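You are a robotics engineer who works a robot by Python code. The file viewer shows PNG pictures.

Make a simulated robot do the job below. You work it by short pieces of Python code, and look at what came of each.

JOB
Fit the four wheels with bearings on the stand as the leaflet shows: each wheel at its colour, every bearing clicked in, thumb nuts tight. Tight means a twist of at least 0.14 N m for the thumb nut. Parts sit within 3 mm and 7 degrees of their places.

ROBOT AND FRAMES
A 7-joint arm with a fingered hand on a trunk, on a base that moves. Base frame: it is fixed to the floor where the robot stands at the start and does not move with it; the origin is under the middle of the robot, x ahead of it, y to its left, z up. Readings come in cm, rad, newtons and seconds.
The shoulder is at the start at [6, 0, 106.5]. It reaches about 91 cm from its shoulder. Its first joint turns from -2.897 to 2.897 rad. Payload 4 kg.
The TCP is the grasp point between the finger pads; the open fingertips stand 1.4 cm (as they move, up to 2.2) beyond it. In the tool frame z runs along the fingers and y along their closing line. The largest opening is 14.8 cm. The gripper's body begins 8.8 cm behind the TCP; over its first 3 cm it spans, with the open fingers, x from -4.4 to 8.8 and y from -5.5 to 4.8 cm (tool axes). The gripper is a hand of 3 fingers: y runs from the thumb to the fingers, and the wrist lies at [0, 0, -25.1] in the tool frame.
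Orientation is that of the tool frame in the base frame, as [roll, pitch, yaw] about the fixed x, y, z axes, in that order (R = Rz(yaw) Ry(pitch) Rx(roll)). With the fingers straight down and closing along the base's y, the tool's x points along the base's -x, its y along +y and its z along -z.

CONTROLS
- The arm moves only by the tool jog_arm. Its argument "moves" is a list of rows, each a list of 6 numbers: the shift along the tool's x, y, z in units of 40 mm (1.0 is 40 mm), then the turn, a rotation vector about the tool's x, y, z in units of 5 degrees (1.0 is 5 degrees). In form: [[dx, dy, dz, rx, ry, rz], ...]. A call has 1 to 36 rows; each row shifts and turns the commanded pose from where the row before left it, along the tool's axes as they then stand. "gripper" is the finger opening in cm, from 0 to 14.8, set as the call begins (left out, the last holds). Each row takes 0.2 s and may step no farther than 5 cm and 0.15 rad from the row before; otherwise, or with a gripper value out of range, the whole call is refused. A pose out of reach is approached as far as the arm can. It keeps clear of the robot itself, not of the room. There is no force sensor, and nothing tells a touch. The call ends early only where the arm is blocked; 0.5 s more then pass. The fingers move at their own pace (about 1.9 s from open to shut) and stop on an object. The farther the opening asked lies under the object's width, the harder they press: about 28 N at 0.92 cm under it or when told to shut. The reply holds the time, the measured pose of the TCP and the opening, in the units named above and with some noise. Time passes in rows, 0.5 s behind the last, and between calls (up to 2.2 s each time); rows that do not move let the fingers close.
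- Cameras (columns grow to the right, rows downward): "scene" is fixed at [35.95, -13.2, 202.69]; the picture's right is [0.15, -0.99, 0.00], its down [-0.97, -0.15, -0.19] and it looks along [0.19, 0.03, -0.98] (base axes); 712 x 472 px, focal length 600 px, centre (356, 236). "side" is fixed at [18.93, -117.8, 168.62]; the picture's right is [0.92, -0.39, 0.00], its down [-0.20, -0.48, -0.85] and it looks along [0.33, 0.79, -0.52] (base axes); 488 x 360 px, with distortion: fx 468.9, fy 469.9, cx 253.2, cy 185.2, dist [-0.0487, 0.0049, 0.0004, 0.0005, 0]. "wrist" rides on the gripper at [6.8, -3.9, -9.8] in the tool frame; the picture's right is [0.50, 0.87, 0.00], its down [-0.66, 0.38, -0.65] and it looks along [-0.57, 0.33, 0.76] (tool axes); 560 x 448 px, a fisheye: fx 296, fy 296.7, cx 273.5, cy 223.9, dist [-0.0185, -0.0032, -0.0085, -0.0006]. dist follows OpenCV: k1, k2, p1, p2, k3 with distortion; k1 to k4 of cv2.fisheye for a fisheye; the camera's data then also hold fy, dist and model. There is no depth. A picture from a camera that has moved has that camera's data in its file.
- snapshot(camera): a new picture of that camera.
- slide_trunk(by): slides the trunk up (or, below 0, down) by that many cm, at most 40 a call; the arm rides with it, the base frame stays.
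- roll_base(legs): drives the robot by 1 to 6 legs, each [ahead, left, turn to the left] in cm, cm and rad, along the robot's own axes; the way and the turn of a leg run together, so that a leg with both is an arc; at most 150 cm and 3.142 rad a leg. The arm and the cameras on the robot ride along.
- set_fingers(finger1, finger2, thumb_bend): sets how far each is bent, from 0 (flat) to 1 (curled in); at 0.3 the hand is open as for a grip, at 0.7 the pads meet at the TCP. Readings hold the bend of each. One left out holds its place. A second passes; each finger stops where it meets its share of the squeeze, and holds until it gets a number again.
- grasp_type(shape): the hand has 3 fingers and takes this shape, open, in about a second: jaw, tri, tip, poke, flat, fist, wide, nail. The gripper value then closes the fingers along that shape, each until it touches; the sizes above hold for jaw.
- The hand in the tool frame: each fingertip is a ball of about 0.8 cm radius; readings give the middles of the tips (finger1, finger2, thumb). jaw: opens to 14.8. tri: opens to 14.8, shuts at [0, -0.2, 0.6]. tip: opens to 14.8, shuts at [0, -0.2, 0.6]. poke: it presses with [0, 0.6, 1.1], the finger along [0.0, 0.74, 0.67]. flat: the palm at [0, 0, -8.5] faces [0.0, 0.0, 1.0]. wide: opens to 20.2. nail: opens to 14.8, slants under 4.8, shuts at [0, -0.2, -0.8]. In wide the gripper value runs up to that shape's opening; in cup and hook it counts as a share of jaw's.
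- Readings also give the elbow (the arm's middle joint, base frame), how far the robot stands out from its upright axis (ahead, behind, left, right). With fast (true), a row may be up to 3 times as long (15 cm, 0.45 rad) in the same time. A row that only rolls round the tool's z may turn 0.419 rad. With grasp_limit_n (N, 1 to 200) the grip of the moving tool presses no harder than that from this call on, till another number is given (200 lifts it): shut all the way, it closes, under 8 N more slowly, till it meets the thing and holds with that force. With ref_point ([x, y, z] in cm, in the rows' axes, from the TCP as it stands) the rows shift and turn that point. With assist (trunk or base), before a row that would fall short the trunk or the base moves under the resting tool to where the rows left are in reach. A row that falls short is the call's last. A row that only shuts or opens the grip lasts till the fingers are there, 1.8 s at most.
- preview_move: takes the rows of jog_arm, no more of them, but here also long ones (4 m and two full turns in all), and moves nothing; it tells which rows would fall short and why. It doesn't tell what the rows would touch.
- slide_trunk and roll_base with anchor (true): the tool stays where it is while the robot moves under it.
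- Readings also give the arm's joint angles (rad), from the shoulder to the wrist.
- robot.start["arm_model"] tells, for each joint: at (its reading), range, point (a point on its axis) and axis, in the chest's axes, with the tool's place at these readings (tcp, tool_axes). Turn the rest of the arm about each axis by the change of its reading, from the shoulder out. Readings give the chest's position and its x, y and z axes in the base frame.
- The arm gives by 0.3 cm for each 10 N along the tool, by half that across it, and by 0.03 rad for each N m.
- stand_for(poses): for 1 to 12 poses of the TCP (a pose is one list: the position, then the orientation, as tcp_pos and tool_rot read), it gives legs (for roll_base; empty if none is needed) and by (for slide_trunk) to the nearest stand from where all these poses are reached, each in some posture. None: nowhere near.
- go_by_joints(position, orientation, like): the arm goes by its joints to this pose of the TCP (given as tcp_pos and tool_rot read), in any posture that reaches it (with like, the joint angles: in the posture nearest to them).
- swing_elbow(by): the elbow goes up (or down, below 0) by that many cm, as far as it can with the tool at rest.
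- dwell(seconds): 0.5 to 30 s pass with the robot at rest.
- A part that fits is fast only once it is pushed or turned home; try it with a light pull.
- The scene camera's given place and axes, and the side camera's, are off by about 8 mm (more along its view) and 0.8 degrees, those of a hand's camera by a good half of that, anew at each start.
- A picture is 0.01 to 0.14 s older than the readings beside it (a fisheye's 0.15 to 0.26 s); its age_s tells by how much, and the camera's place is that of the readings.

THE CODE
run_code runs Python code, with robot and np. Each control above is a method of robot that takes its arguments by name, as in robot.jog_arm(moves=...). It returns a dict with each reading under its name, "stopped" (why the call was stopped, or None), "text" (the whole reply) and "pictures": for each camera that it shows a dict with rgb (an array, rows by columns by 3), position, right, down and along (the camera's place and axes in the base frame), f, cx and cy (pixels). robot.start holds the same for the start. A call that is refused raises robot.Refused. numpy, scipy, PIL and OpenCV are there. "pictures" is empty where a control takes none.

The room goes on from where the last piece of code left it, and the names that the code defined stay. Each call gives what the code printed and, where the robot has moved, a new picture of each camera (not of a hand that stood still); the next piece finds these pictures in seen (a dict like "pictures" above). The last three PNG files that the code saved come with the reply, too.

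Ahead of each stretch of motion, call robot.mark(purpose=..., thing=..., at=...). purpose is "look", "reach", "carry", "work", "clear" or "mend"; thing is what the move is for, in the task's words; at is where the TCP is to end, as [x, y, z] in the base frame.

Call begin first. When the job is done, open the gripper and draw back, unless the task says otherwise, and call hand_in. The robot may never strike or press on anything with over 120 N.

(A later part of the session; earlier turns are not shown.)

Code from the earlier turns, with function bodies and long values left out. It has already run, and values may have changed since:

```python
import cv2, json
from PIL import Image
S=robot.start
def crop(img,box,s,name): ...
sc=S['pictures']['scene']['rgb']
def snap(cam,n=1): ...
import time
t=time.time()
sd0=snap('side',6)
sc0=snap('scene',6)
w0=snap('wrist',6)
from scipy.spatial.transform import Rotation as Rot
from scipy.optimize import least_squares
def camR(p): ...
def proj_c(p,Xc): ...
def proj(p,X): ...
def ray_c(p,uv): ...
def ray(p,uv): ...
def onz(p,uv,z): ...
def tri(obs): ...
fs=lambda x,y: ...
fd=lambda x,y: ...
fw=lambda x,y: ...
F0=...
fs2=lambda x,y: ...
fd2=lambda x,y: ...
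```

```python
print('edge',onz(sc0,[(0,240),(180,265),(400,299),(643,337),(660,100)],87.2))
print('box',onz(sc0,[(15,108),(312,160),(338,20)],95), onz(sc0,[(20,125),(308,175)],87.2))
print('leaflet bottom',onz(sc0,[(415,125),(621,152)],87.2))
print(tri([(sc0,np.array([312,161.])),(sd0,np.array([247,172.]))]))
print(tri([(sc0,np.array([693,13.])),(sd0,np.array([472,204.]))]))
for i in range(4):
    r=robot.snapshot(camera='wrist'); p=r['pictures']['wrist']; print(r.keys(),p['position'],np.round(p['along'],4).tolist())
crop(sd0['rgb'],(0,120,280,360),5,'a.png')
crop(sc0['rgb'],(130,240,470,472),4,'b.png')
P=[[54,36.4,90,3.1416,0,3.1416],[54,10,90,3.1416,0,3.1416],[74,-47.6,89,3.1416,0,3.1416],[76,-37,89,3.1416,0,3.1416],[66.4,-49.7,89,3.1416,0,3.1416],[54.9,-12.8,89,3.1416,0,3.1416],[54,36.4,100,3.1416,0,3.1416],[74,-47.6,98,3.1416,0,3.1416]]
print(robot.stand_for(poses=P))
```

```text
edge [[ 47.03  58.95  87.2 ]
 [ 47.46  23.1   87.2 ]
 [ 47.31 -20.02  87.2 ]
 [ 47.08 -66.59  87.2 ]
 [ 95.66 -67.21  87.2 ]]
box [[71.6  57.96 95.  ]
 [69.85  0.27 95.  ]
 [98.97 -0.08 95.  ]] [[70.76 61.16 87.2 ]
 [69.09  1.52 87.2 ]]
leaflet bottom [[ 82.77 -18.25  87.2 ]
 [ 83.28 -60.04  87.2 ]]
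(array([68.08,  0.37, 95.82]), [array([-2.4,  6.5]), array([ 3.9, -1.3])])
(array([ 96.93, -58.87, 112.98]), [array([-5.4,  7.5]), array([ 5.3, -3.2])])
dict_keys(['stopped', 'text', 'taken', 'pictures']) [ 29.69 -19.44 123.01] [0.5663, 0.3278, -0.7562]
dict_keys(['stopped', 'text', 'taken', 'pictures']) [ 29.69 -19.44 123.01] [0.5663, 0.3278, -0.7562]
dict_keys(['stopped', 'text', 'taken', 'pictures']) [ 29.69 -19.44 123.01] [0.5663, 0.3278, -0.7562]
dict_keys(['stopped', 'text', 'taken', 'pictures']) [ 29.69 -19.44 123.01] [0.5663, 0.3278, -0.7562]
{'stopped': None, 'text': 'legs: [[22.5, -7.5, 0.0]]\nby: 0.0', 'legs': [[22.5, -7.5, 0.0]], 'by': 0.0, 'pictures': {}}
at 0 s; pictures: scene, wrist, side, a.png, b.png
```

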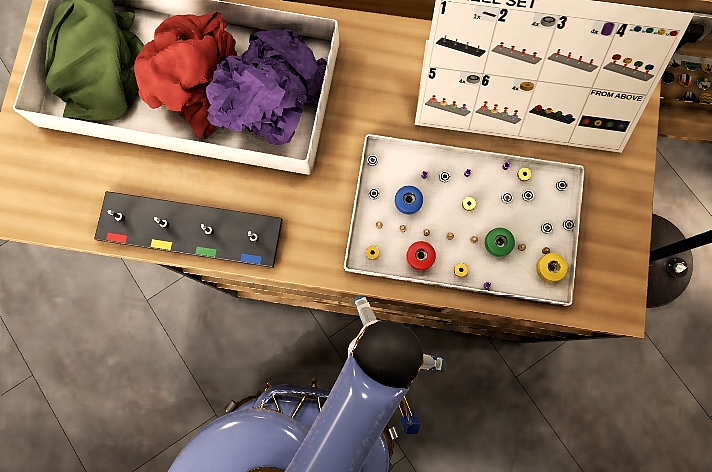

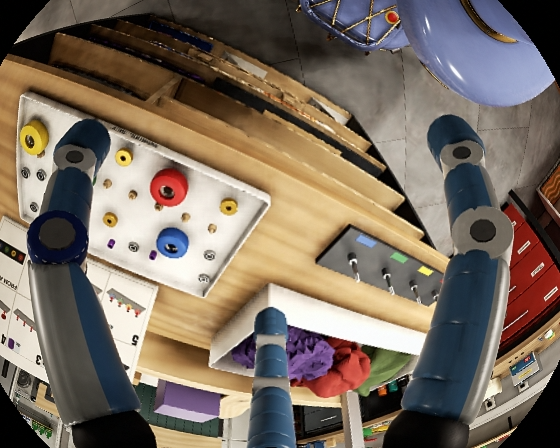

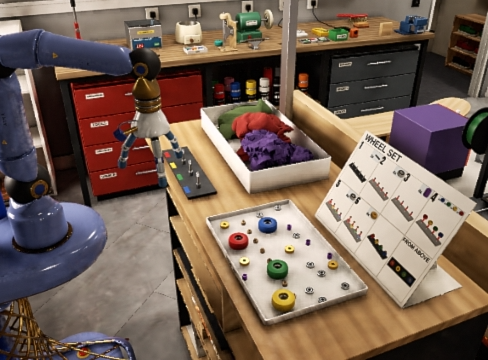

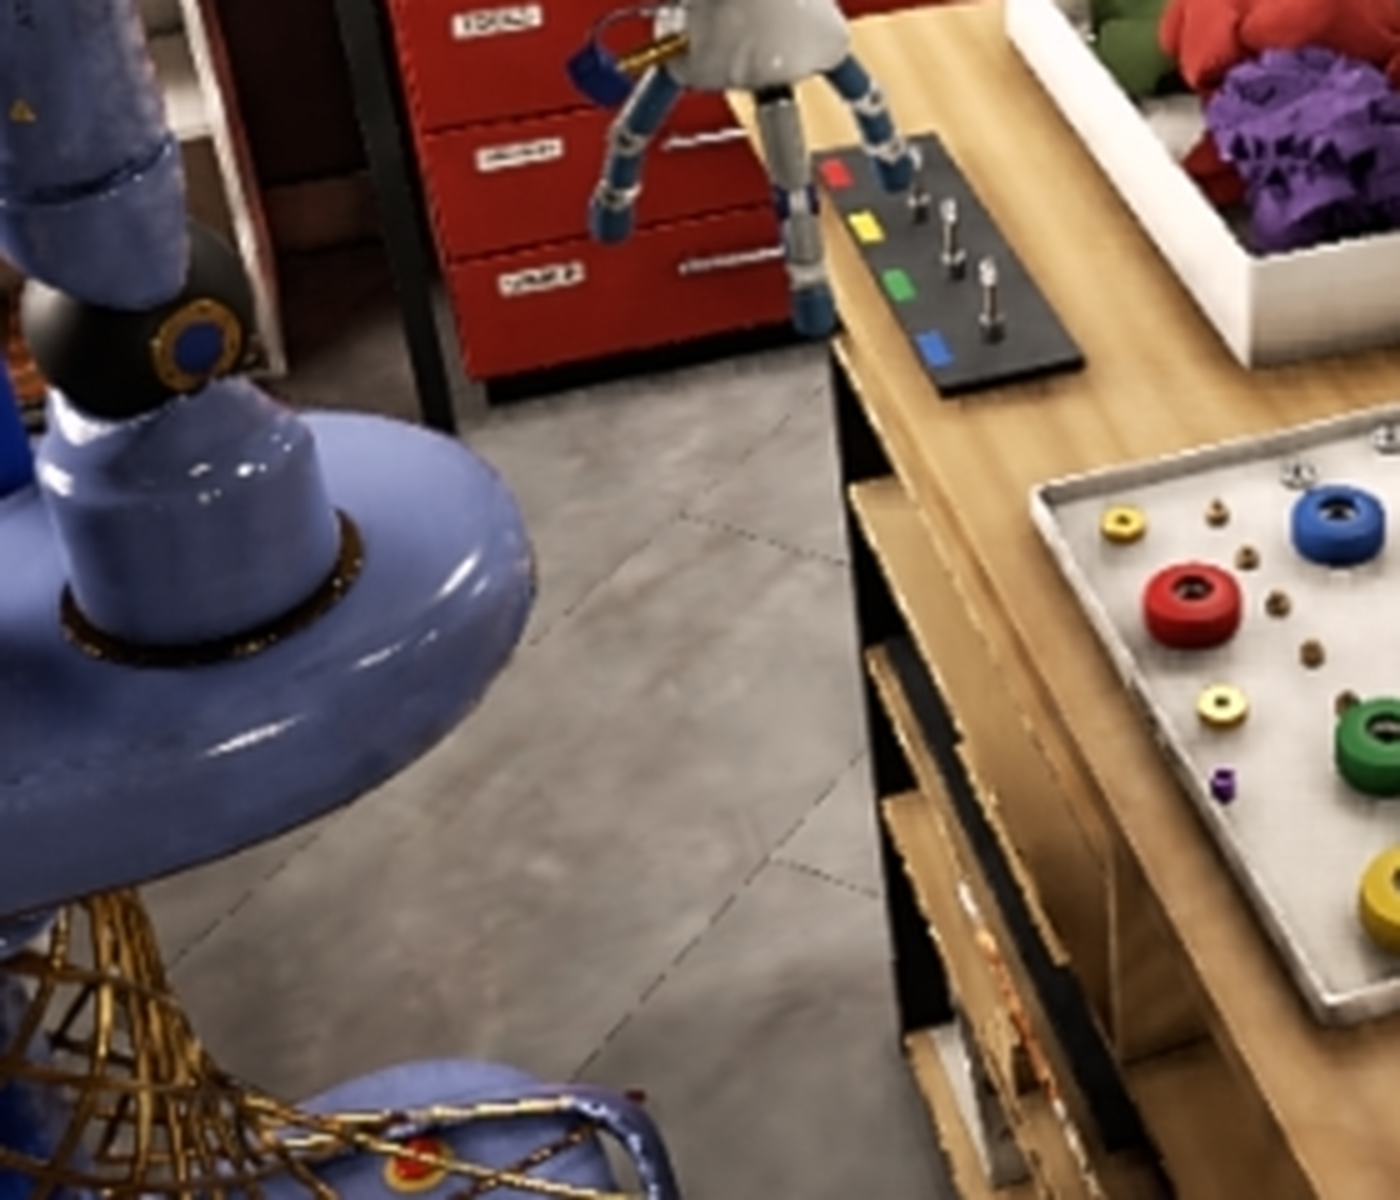

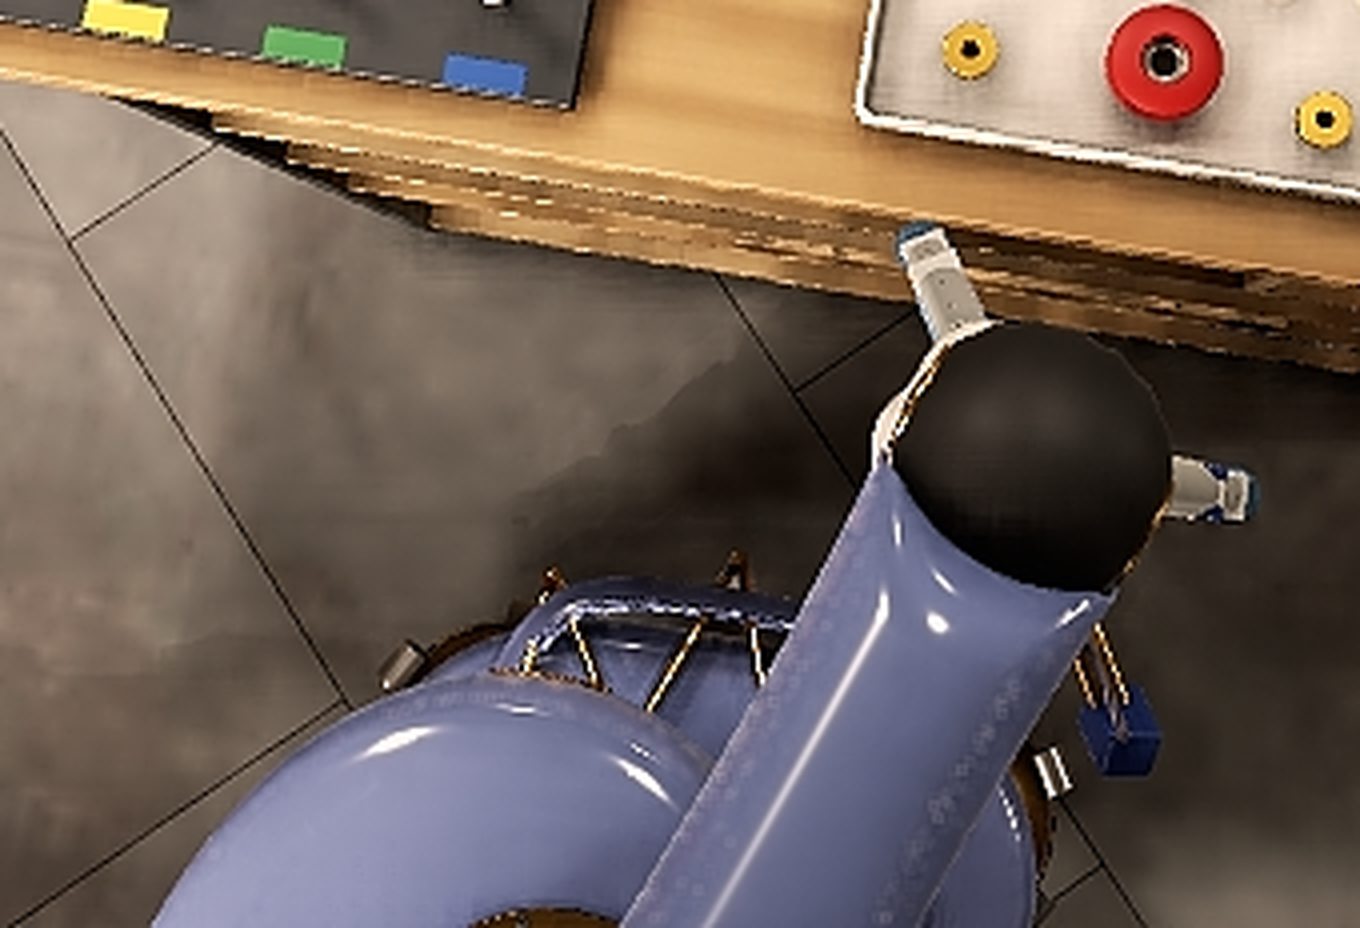

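```python
LOG=[]
def rd(r):
    return {k:v for k,v in r.items() if k not in('pictures','text')}
def show(r):
    print('stopped',r.get('stopped'),'t',r.get('clock'),'tcp',r.get('tcp_pos'),'rot',r.get('tool_rot'),'gap',r.get('finger_gap'),'bend',r.get('bend'))
    print('   tips',r.get('fingertips'),'q',r.get('joint angles'),'chest',r.get('chest position'))
w0['st']=rd(S)
robot.mark(purpose='reach',thing='bearings in the tray',at=[52.4,-29.5,113.2])
r=robot.roll_base(legs=[[16,-14,0]])
print(r['text']); LOG.append(rd(r))
w1=snap('wrist',4); w1['st']=rd(r)
print(w1['position'],w1['along'])
crop(w1['rgb'],(0,0,560,448),2.8,'a.png')
```

```text
clock: 1.8
tcp_pos: [52.27, -29.14, 113.19]
tool_rot: [3.141, 0.0, 3.138]
finger_gap: 14.79
shape: jaw
bend: [0.3, 0.3, 0.3]
fingertips: [[7.11, 4.1, 0.63], [-7.11, 4.12, 0.58], [-0.05, -8.14, 0.58]]
joint angles: [-0.531, -0.101, -0.93, 1.805, -0.082, 1.4, -1.953]
elbow: [22.62, -17.15, 140.23]
trunk travel left (down, up): [-50.0, 9.0]
robot x, y, heading: [16.55, -13.94, -0.001]
stands out: [44.6, 33.0, 32.6, 31.9]
chest position: [15.85, -13.51, 106.51]
chest axes: [[1.0, -0.0031, 0.0006], [0.0031, 1.0, -0.0005], [-0.0006, 0.0005, 1.0]]
[ 45.37 -33.   123.  ] [ 0.57  0.33 -0.76]
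at 2 s; pictures: scene, wrist, side, a.png
```

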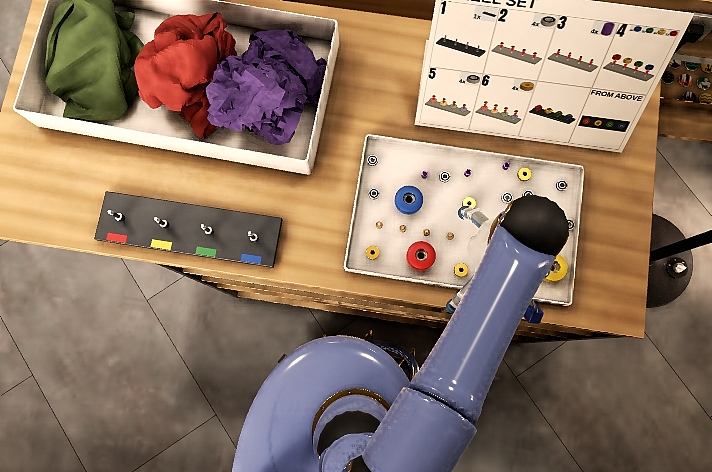

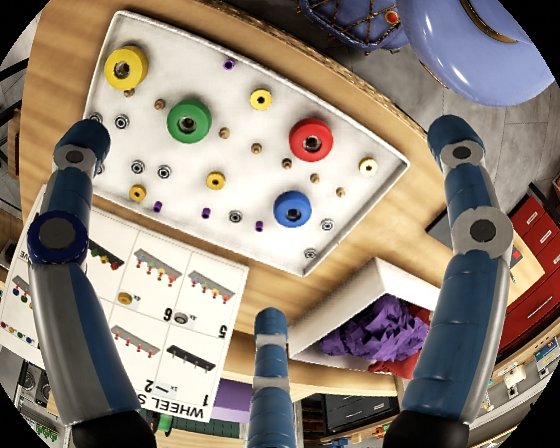

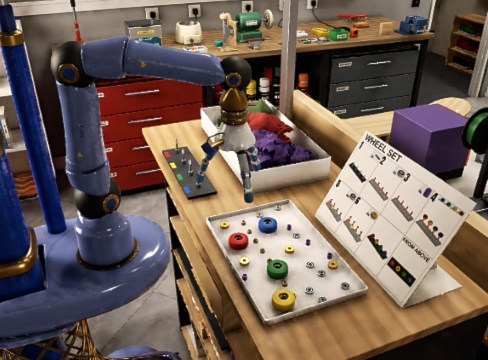

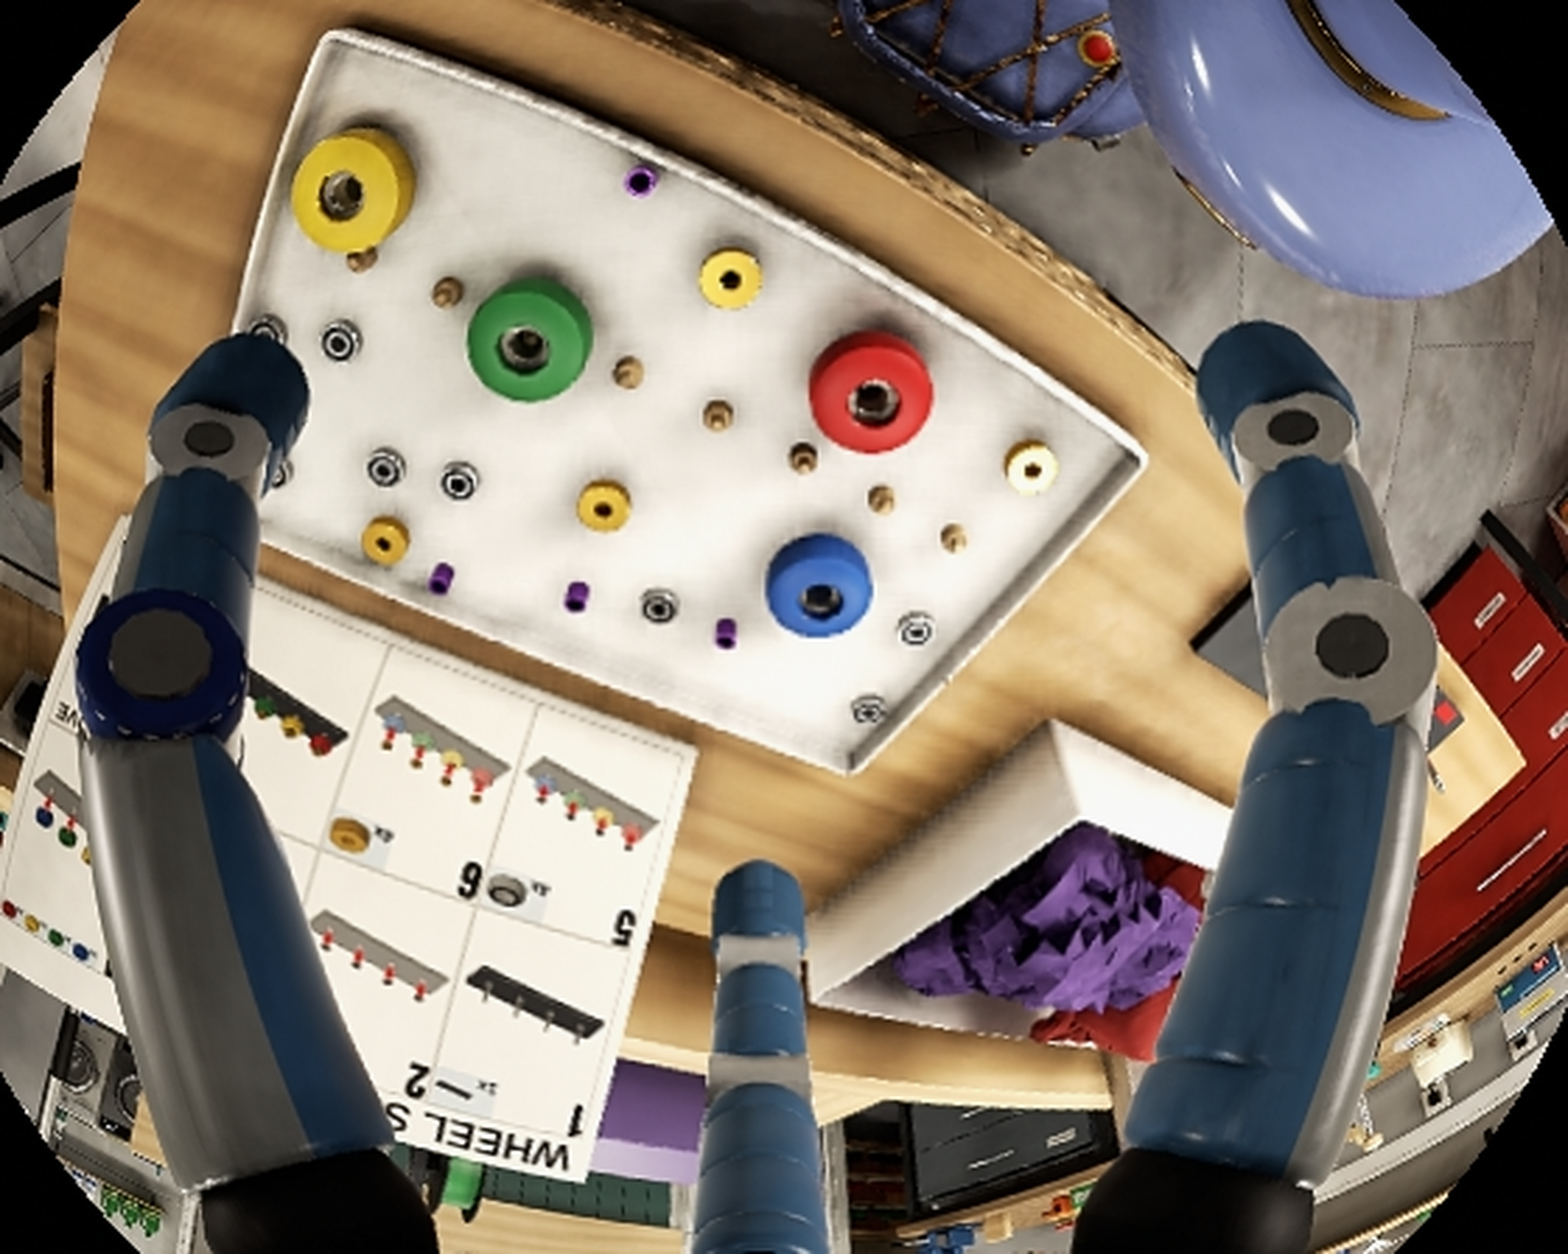

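```python
np.set_printoptions(precision=3,suppress=True,linewidth=170)
def RT(rpy): return Rot.from_euler('xyz',rpy).as_matrix()
for w in (w0,w1):
    Rt=RT(w['st']['tool_rot']); print(Rt.T@(w['position']-np.array(w['st']['tcp_pos']))); print((Rt.T@camR(w)).T.round(4).tolist())
print(Rot.from_matrix(camR(w1)@camR(w0).T).as_rotvec().round(4).tolist())
print(seen['wrist']['position'],seen['wrist']['along'].tolist(),w1['along'].tolist())
# tool orientation from psi = world bearing (deg) of the hand camera seen from the TCP
def Rpsi(psi):
    return Rot.from_euler('z',np.radians(psi-210)).as_matrix()@np.diag([-1.,1,-1])
def psi_of(R):
    v=R@np.array([np.cos(np.radians(-30)),np.sin(np.radians(-30)),0]); return np.degrees(np.arctan2(v[1],v[0]))%360
def rows_from(p0,R0,poses):
    rows=[];p=np.array(p0,float);R=R0.copy()
    for q,Q in poses:
        d=R.T@(np.array(q)-p)/4.0; w=Rot.from_matrix(R.T@Q).as_rotvec()/np.radians(5)
        rows.append([float(x) for x in np.r_[d,w]]); p=np.array(q,float);R=Q
    return rows
def path(p0,R0,wps,R1,step=4.2,rstep=0.135,nmin=2,blend=2.0,ease=True,rot_span=(0,1)):
    # rounded polyline, eased in and out
    pts=[np.array(p0,float)]+[np.array(w,float) for w in wps]
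    dense=[pts[0]]
    for i in range(1,len(pts)-1):
        a,b,c=pts[i-1],pts[i],pts[i+1]
        la,lc=np.linalg.norm(b-a),np.linalg.norm(c-b)
        ra=min(blend,la*(0.5 if i>1 else 0.7));rc=min(blend,lc*(0.5 if i<len(pts)-2 else 0.7))
        A=b+(a-b)/max(la,1e-9)*ra;C=b+(c-b)/max(lc,1e-9)*rc
        for t in np.linspace(0,1,12): dense.append((1-t)**2*A+2*t*(1-t)*b+t*t*C)
    dense.append(pts[-1]);dense=np.array(dense)
    s=np.r_[0,np.cumsum(np.linalg.norm(np.diff(dense,axis=0),axis=1))];L=s[-1]
    w=Rot.from_matrix(R0.T@R1).as_rotvec() if not isinstance(R1,tuple) else None
    ang=np.linalg.norm(w)
    n=nmin
    while True:
        v=np.ones(n)
        if ease and n>=3:
            v[0]=.45;v[-1]=.35
            if n>=6: v[1]=.8;v[-2]=.7
        u=np.cumsum(v)/v.sum()
        ur=np.clip((u-rot_span[0])/(rot_span[1]-rot_span[0]),0,1)
        if np.max(np.diff(np.r_[0,u]))*L<=step and np.max(np.diff(np.r_[0,ur]))*ang<=rstep: break
        n+=1
    return [(np.array([np.interp(x*L,s,dense[:,k]) for k in range(3)]) if L>1e-9 else pts[-1],R0@Rot.from_rotvec(w*y).as_matrix()) for x,y in zip(u,ur)]
CMD=[np.array([52.24,-29.14,113.17]),RT([np.pi,0,3.1385])]
ps=path(*CMD,[[68,-25.5,103],[72.2,-24.7,96]],Rpsi(198))
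print(len(ps)); print(robot.preview_move(moves=rows_from(*CMD,ps))['text'])
for tgt,psi in [([54,36.4,97],210),([74,-47.6,89],200),([74,-47.6,97],200),([76,-37,89],200)]:
    ps=path(*CMD,[tgt],Rpsi(psi)); print(tgt,robot.preview_move(moves=rows_from(*CMD,ps))['text'])
```

```text
[ 6.712 -3.96  -9.859]
[[0.4998, 0.8661, -0.0006], [-0.6558, 0.378, -0.6535], [-0.5658, 0.327, 0.757]]
[ 6.886 -3.879 -9.812]
[[0.4996, 0.8662, -0.0003], [-0.6551, 0.3776, -0.6545], [-0.5668, 0.3272, 0.7561]]
[0.0004, -0.0003, -0.0044]
[ 45.37 -33.   123.  ] [0.568, 0.3256, -0.7559] [0.568, 0.3256, -0.7559]
9
every row is in reach
fingertips at the last pose, as now bent (base frame): [[66.2, -19.3, 95.4], [80.0, -22.3, 95.4], [70.5, -32.8, 95.4]]
[54, 36.4, 97] every row is in reach
fingertips at the last pose, as now bent (base frame): [[47.0, 40.4, 96.5], [61.2, 40.4, 96.5], [54.1, 28.1, 96.5]]
[74, -47.6, 89] every row is in reach
fingertips at the last pose, as now bent (base frame): [[67.8, -42.4, 88.4], [81.7, -44.9, 88.4], [72.6, -55.8, 88.4]]
[74, -47.6, 97] every row is in reach
fingertips at the last pose, as now bent (base frame): [[67.7, -42.4, 96.4], [81.7, -44.9, 96.4], [72.6, -55.8, 96.4]]
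[76, -37, 89] every row is in reach
fingertips at the last pose, as now bent (base frame): [[69.8, -31.8, 88.4], [83.8, -34.3, 88.4], [74.6, -45.2, 88.4]]
at 2 s; pictures: scene, wrist, side
```

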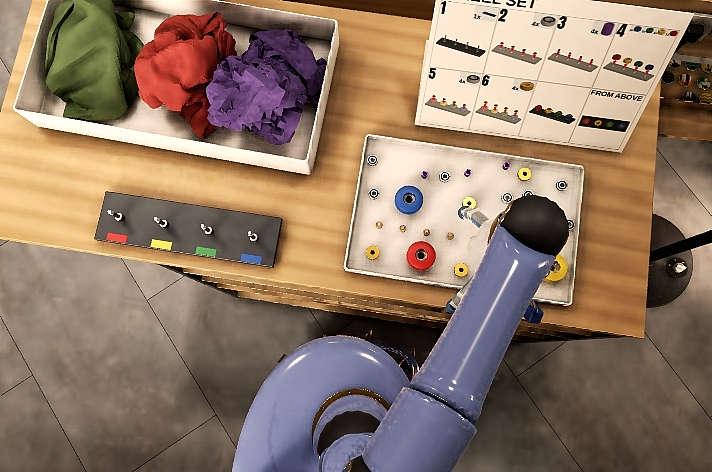

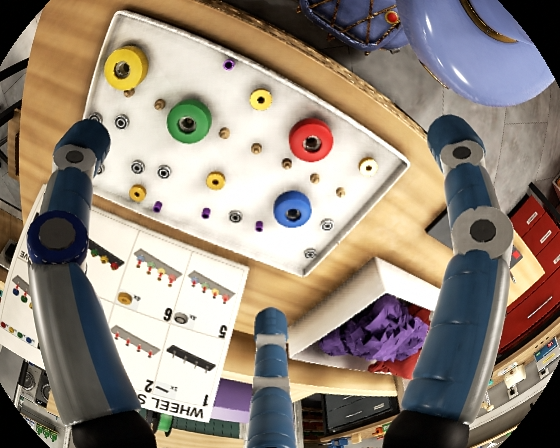

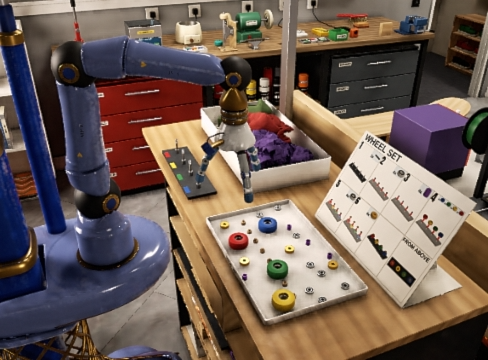

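```python
VIEWS=[w0,w1]
LAST={'r':r}
def run(poses,gripper=None,hold=0,quiet=False,**kw):
    global CMD
    rows=rows_from(*CMD,poses)+[[0.]*6]*hold
    a=dict(moves=rows,**kw)
    if gripper is not None: a['gripper']=float(gripper)
    r=robot.jog_arm(**a)
    if poses: CMD=[np.array(poses[-1][0],float),poses[-1][1].copy()]
    d=rd(r); d['cmd']=(CMD[0].copy(),CMD[1].copy())
    if 'wrist' in r['pictures']: d['cam']={k:v for k,v in r['pictures']['wrist'].items() if k!='rgb'}
    LOG.append(d); LAST['r']=r
    if not quiet or r['stopped']:
        e=Rot.from_matrix(RT(r['tool_rot'])@CMD[1].T).as_rotvec()
        print('t',r['clock'],'stop',r['stopped'],'tcp',r['tcp_pos'],'err',np.array(r['tcp_pos'])-CMD[0],'rerr',e,'gap',r['finger_gap'],'psi %.0f'%psi_of(CMD[1]),'q7',r['joint angles'][6])
        if r['stopped']: print(r['text'])
    return r
def go(wps,psi=None,gripper=None,hold=0,R=None,pk={},**kw):
    R1=R if R is not None else (CMD[1] if psi is None else Rpsi(psi))
    return run(path(*CMD,wps,R1,**pk),gripper,hold,**kw)
def view(n=3):
    w=snap('wrist',n); w['st']=LOG[-1]; VIEWS.append(w); return w
robot.mark(purpose='reach',thing='first lower bearing',at=[72.3,-24.7,96])
r=go([[68,-25.5,103],[72.3,-24.7,96]],198,gripper=3.4)
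print(r['text'])
w2=view()
crop(w2['rgb'],(0,0,560,448),2.8,'a.png')
sd=snap('side',4)
crop(sd['rgb'],(220,120,360,270),9,'b.png')
Rt=RT(r['tool_rot']); print(Rt.T@(w2['position']-np.array(r['tcp_pos'])), CMD[1].T@(w2['position']-CMD[0]))
```

```text
t 4.0 stop None tcp [72.21, -24.91, 96.03] err [-0.09 -0.21  0.03] rerr [ 0.002  0.006 -0.001] gap 3.9 psi 198 q7 -1.934
clock: 4.0
tcp_pos: [72.21, -24.91, 96.03]
tool_rot: [3.141, -0.006, 2.931]
finger_gap: 3.9
shape: jaw
bend: [0.62, 0.62, 0.58]
fingertips: [[2.09, 1.24, 0.44], [-2.06, 1.18, 0.48], [0.02, -3.08, 0.7]]
joint angles: [-0.284, 0.698, -0.773, 1.477, 0.508, 1.18, -1.934]
elbow: [45.72, -9.58, 130.81]
joints allow a turn about the tool's z of: [5.236, -2.094]
trunk travel left (down, up): [-50.0, 9.0]
robot x, y, heading: [16.52, -13.92, -0.001]
stands out: [62.9, 33.0, 32.5, 31.9]
chest position: [15.89, -13.53, 106.51]
chest axes: [[1.0, -0.0032, 0.0], [0.0032, 1.0, -0.0001], [0.0, 0.0001, 1.0]]
[ 6.914 -3.709 -9.781] [ 6.904 -3.931 -9.85 ]
at 4 s; pictures: scene, wrist, side, a.png, b.png
```

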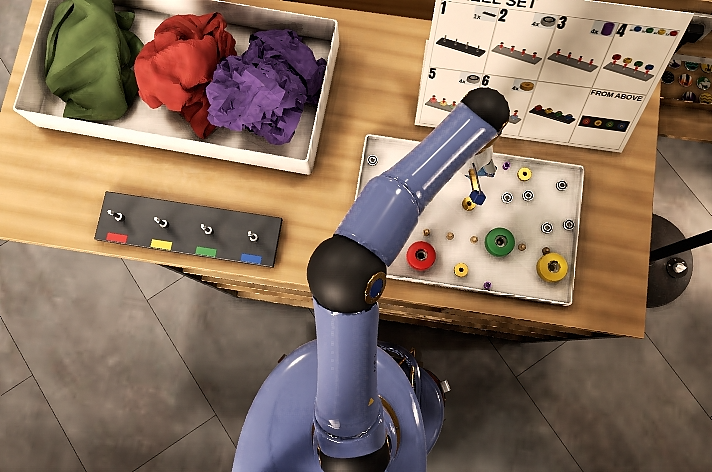

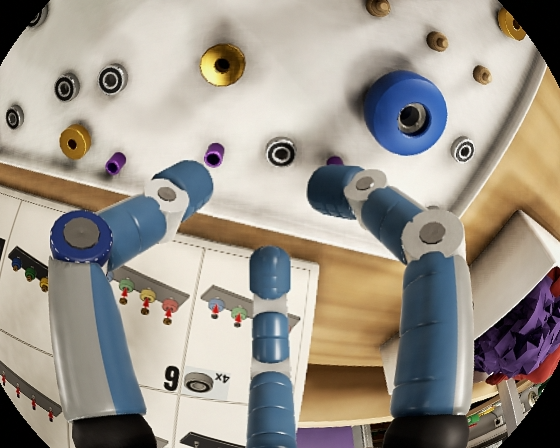

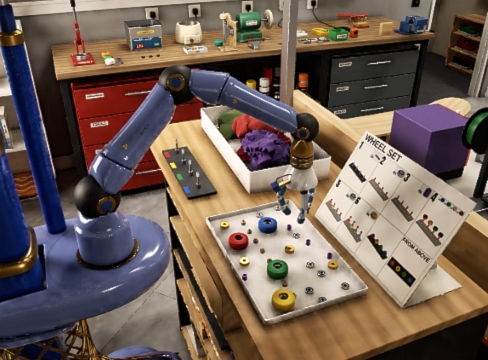

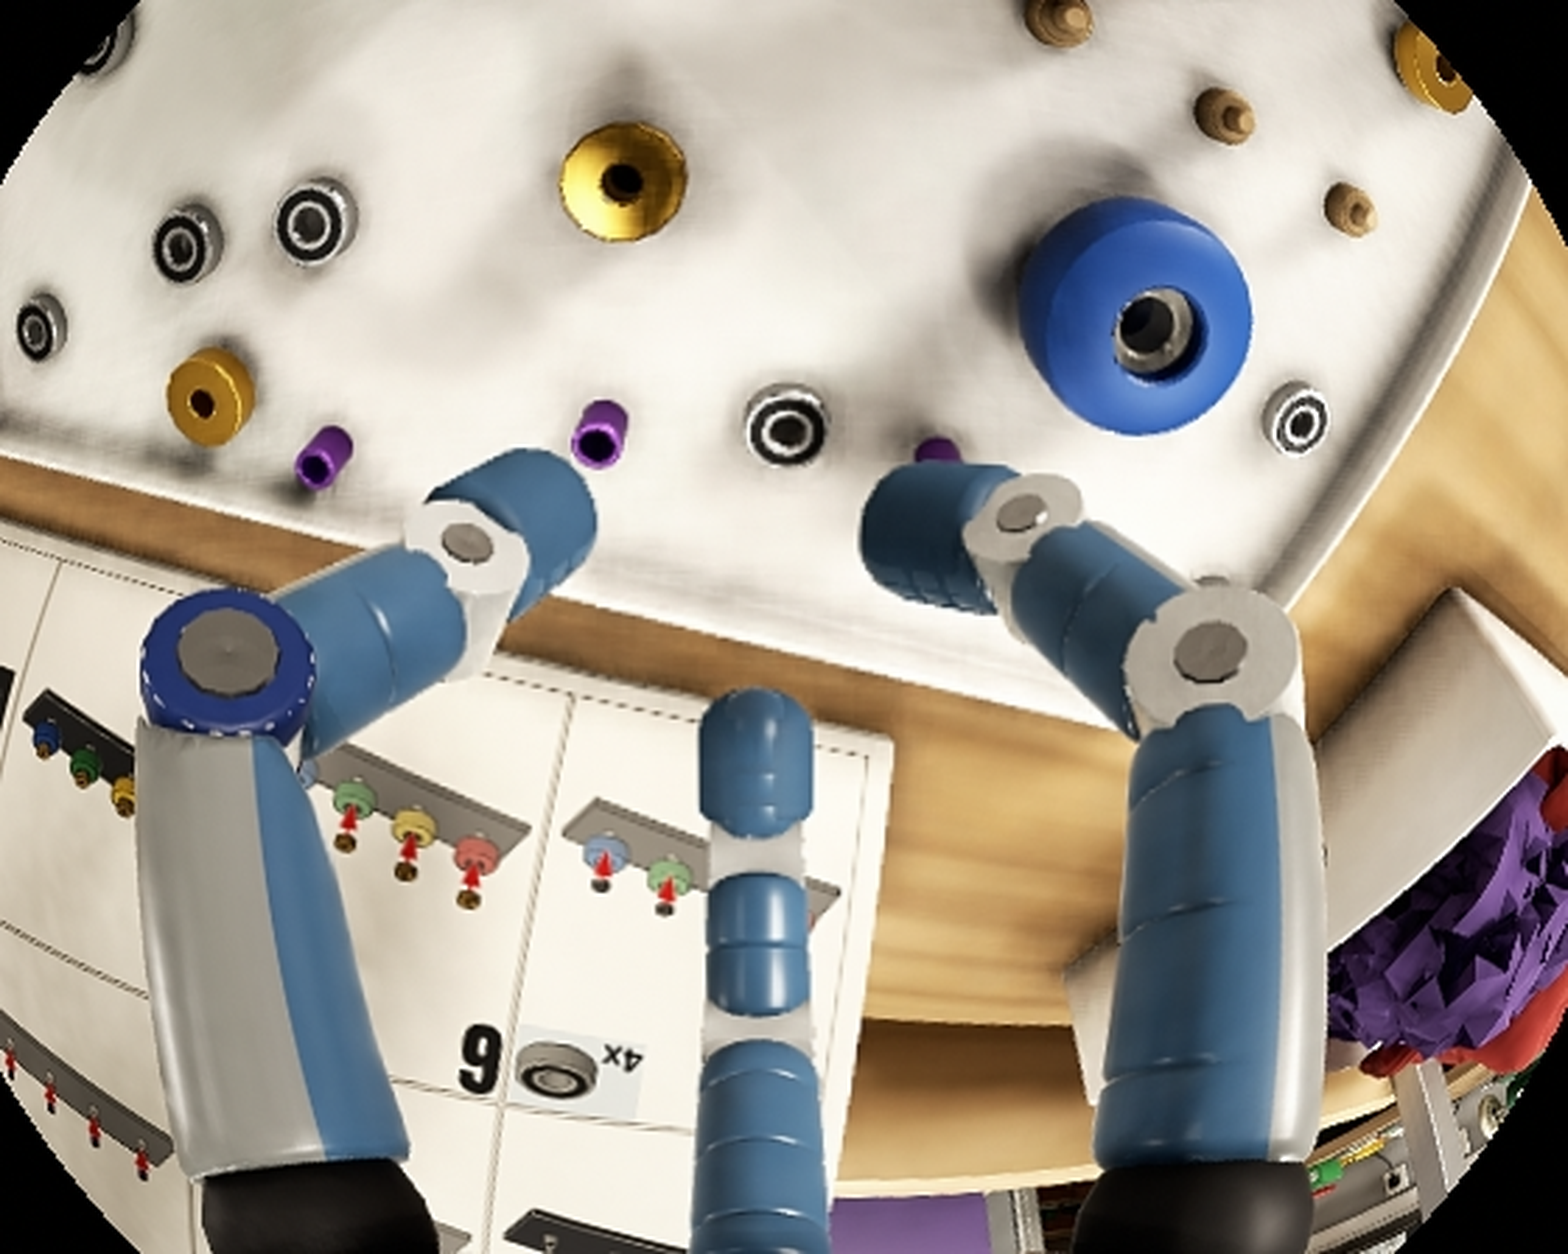

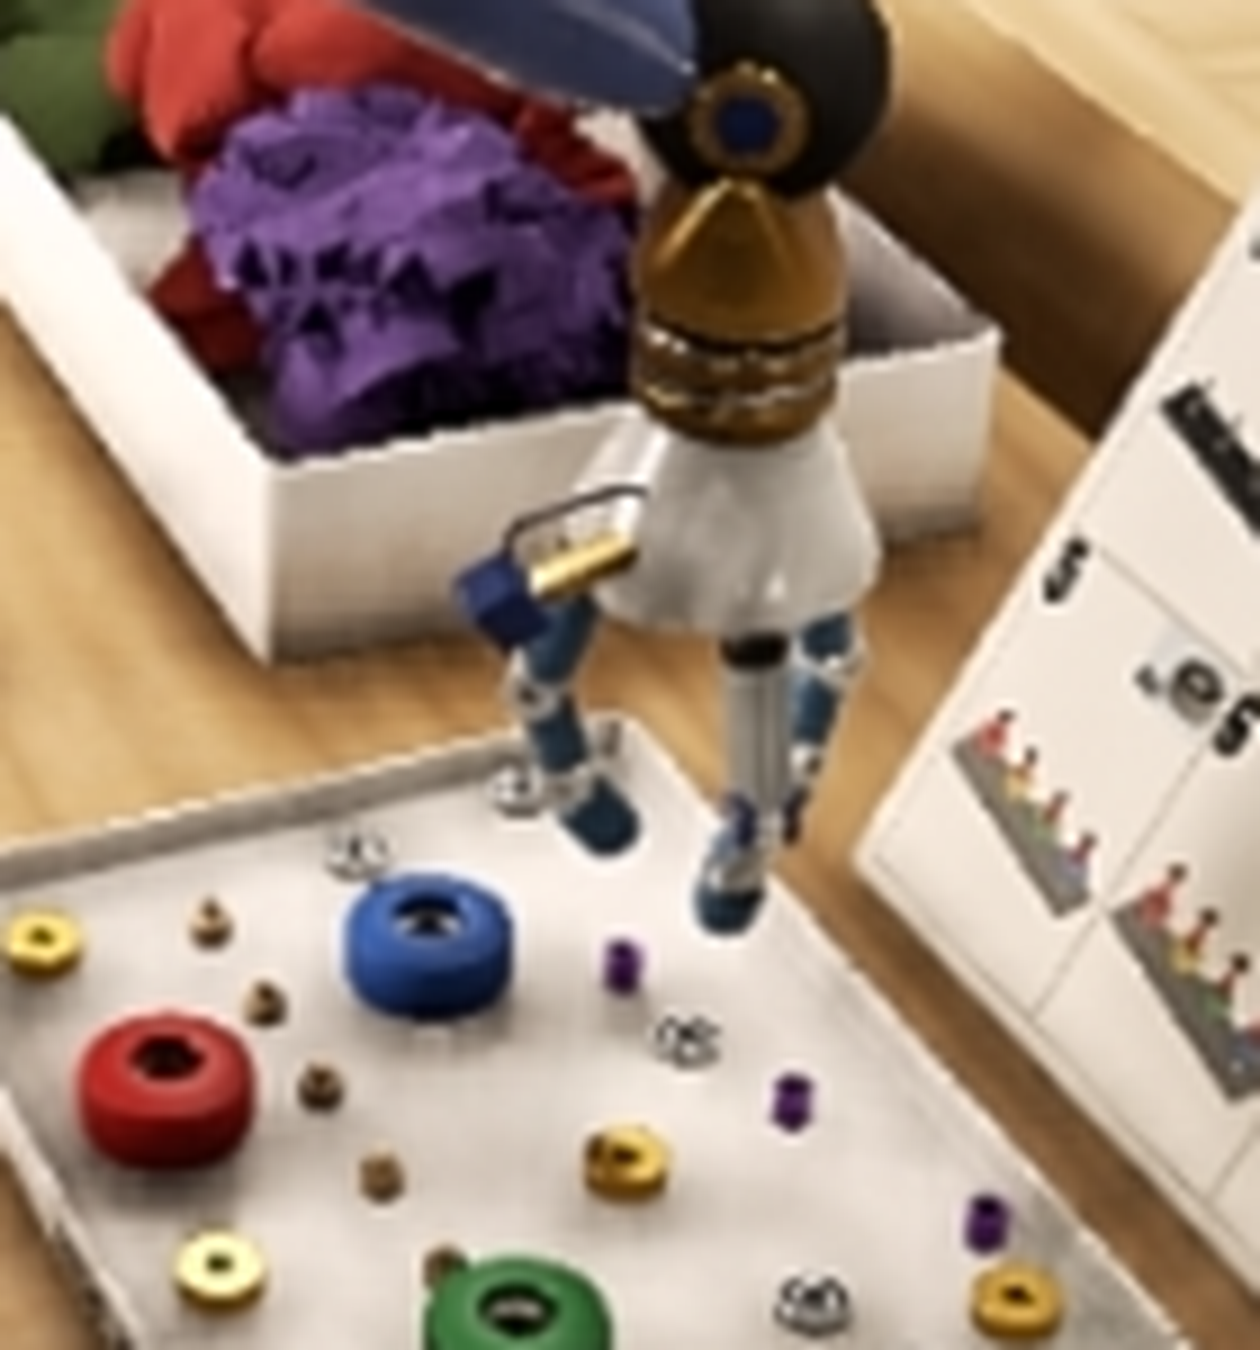

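```python
from scipy.ndimage import map_coordinates, gaussian_filter
from scipy.optimize import minimize
w2b=snap('wrist',3); print(w2b['position'],w2['position'],np.abs(w2b['rgbf']-w2['rgbf']).mean())
f28=lambda x,y:(x/2.8-.5,y/2.8-.5)
OBS={}  # (view key, name)->uv
CAMS={'sc':sc0,'sd':sd0,'w0':w0,'w1':w1,'w2':w2}
for k,v in F0.items():
    if k[0] in 'bnw':
        for c,u in zip(('sc','sd','w0'),v):
            if u is not None: OBS[c,k]=np.array(u)
for k,u in dict(b1=(868,712),b2=(916,631),b3=(659,608),b4=(459,482),b5=(384,468),b7=(339,342),n1=(1033,470),n2=(731,280),n3=(603,510),n4=(384,544),wr=(873,403),wb=(822,600),wg=(524,346),wy=(340,197)).items(): OBS['w1',k]=np.array(f28(*u))
for k,u in dict(b2=(1301,423),b3=(787,431),b4=(309,226),b5=(181,250),b6=(36,332),n3=(623,181),n4=(202,403),wb=(1161,334)).items(): OBS['w2',k]=np.array(f28(*u))
CAL={'w':np.zeros(6),'sc':np.zeros(6),'sd':np.zeros(6)}
def corr(p,c):
    R=camR(p);q=dict(p);R2=R@Rot.from_rotvec(c[3:]).as_matrix()
    q['position']=np.array(p['position'])+R@c[:3];q['right'],q['down'],q['along']=R2.T;return q
def cam(k): 
    return corr(CAMS[k],CAL['w'] if k[0]=='w' else CAL[k])
PT={}
def BA(OBS,sig={'sc':.3,'sd':.4},same_z=True,verbose=True):
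    names=sorted({n for c,n in OBS})
    for n in names:
        if n not in PT: PT[n]=tri([(cam(c),OBS[c,m]) for c,m in OBS if m==n])[0]
    wk=sorted({c for c,n in OBS if c[0]=='w'})
    x0=np.r_[CAL['w'],CAL['sc'],CAL['sd'],np.concatenate([PT[n] for n in names]),np.zeros(6*len(wk))]
    by={c:[n for d,n in OBS if d==c] for c in {c for c,n in OBS}}
    def res(x,ret=False):
        P=dict(zip(names,x[18:18+3*len(names)].reshape(-1,3)));E=x[18+3*len(names):].reshape(-1,6)
        out=[x[:3]/.4,x[3:6]/.008,x[6:9]/.9,x[9:12]/.014,x[12:15]/.9,x[15:18]/.014,(E[:,:3]/.04).ravel(),(E[:,3:]/.001).ravel()];D={}
        for c,ns in by.items():
            cc=x[:6]+E[wk.index(c)] if c[0]=='w' else (x[6:12] if c=='sc' else x[12:18])
            e=proj(corr(CAMS[c],cc),[P[n] for n in ns])-np.array([OBS[c,n] for n in ns]);D[c]=(ns,e)
            out.append(e.ravel()/sig.get(c,.35))
        if same_z:
            for g in 'bnwst':
                z=np.array([P[n][2] for n in names if n[0]==g])
                if len(z)>1: out.append((z-z.mean())/.02)
        return (P,D,E) if ret else np.concatenate(out)
    s=least_squares(res,x0,loss='soft_l1',f_scale=2,x_scale='jac')
    P,D,E=res(s.x,True);PT.update(P);CAL['w'],CAL['sc'],CAL['sd']=s.x[:6],s.x[6:12],s.x[12:18]
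    C=np.linalg.pinv(s.jac.T@s.jac);sdv=np.sqrt(np.diag(C))
    if verbose:
        for k,i in(('w',0),('sc',6),('sd',12)):print(k,CAL[k].round(4).tolist(),'+-',sdv[i:i+6].round(4).tolist())
        for c,(ns,e) in sorted(D.items()):print(c,'rms %.2f'%np.sqrt((e**2).mean()),[(n,x.round(1).tolist()) for n,x in zip(ns,e) if np.abs(x).max()>.8], E[wk.index(c)].round(3).tolist() if c in wk else '')
        for i,n in enumerate(names):print(n,PT[n],sdv[18+3*i:21+3*i].round(2))
    return s
s=BA(OBS)
```

```text
[ 64.73 -27.11 105.85] [ 64.73 -27.11 105.85] 4.771934
w [-0.1682, 0.0417, 0.165, 0.001, 0.0078, 0.0071] +- [0.3259, 0.3294, 0.3537, 0.0023, 0.0022, 0.0026]
sc [-0.0174, -0.1881, -0.24, 0.0052, -0.0139, -0.0015] +- [0.635, 0.6613, 0.4505, 0.0057, 0.0055, 0.0032]
sd [0.2103, -0.3143, 0.0847, 0.0064, 0.0075, -0.0073] +- [0.5666, 0.567, 0.4414, 0.0038, 0.0044, 0.004]
sc rms 0.15 [] 
sd rms 0.19 [] 
w0 rms 0.20 [] [0.043, -0.023, -0.01, 0.0, 0.001, 0.001]
w1 rms 0.24 [] [-0.03, 0.0, 0.066, 0.0, -0.001, 0.0]
w2 rms 0.19 [] [-0.012, 0.023, -0.045, -0.0, 0.0, -0.002]
b1 [74.698 -8.829 87.649] [0.37 0.37 0.38]
b2 [ 67.911 -10.147  87.645] [0.36 0.37 0.38]
b3 [ 73.487 -23.644  87.642] [0.34 0.34 0.38]
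b4 [ 71.003 -36.343  87.645] [0.32 0.33 0.38]
b5 [ 72.041 -40.386  87.642] [0.32 0.32 0.38]
b6 [ 75.089 -46.74   87.646] [0.31 0.32 0.38]
b7 [ 66.094 -44.672  87.648] [0.31 0.32 0.38]
b8 [ 67.363 -48.792  87.646] [0.31 0.32 0.38]
n1 [ 55.934 -11.673  88.44 ] [0.35 0.36 0.38]
n2 [ 55.17  -28.976  88.439] [0.32 0.33 0.38]
n3 [ 68.459 -28.943  88.439] [0.33 0.33 0.38]
n4 [ 76.062 -39.107  88.432] [0.32 0.32 0.38]
wb [ 67.32  -17.13   89.727] [0.35 0.35 0.37]
wg [ 61.545 -35.653  89.73 ] [0.31 0.33 0.37]
wr [ 56.715 -20.968  89.731] [0.33 0.34 0.37]
wy [ 58.266 -46.127  89.737] [0.3  0.32 0.37]
at 4 s; pictures: none, as the robot has not moved
```

```python
def overlay(p,box,s,name,curves=(),pts=(),img=None):
    x0,y0,x1,y1=box
    im=(p['rgb'] if img is None else img)
    M=np.array([[1/s,0,x0-.5+.5/s],[0,1/s,y0-.5+.5/s]])
    im=cv2.warpAffine(im,M,(int((x1-x0)*s),int((y1-y0)*s)),flags=cv2.INTER_CUBIC|cv2.WARP_INVERSE_MAP)
    T=lambda uv:((np.array(uv)-[x0-.5,y0-.5])*s-.5)
    for c,col in curves: cv2.polylines(im,[np.round(T(c)*16).astype(np.int32)],False,col,1,cv2.LINE_AA,4)
    for u,col in pts:
        u=T(u); cv2.drawMarker(im,(int(round(u[0])),int(round(u[1]))),col,cv2.MARKER_CROSS,12,1)
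    if name: Image.fromarray(im).save(name)
    return im
# hand camera in the tool frame (nominal)
a=np.radians(-30)
RC0=np.array([[0.5,0.8660,0],[-0.6552,0.3783,-0.6539],[-0.5663,0.3270,0.7566]]).T
u_,s_,vt_=np.linalg.svd(RC0);RC0=u_@vt_
TC0=np.array([6.81,-3.93,-9.83])
def toolcam(c=None):
    p={k:v for k,v in w0.items() if k in('f','fy','cx','cy','dist','model')}
    p['position']=TC0.copy();p['right'],p['down'],p['along']=RC0.T
    return corr(p,CAL['w'] if c is None else c)
def sphere_sil(p,C,r,n=60):
    o=np.array(p['position']);d=np.array(C)-o;L=np.linalg.norm(d);d/=L
    e1=np.cross(d,[0.3,0.2,1]);e1/=np.linalg.norm(e1);e2=np.cross(d,e1)
    al=np.arcsin(r/L);t=np.linspace(0,2*np.pi,n)
    return proj(p,o+L*(np.cos(al)*d+np.sin(al)*(np.outer(np.cos(t),e1)+np.outer(np.sin(t),e2))))
tc=toolcam()
overlay(w2b,(140,140,400,330),6,'a.png',curves=[(sphere_sil(tc,t,.8),(255,0,0)) for t in LOG[-1]['fingertips']])
ims=[overlay(w1,b,6,None,curves=[(sphere_sil(tc,t,.8),(255,0,0)) for t in S['fingertips']]) for b in[(40,105,125,190),(230,290,315,375),(410,105,495,190)]]
Image.fromarray(np.hstack(ims)).save('b.png')
```

```text
at 4 s; pictures: a.png, b.png
```

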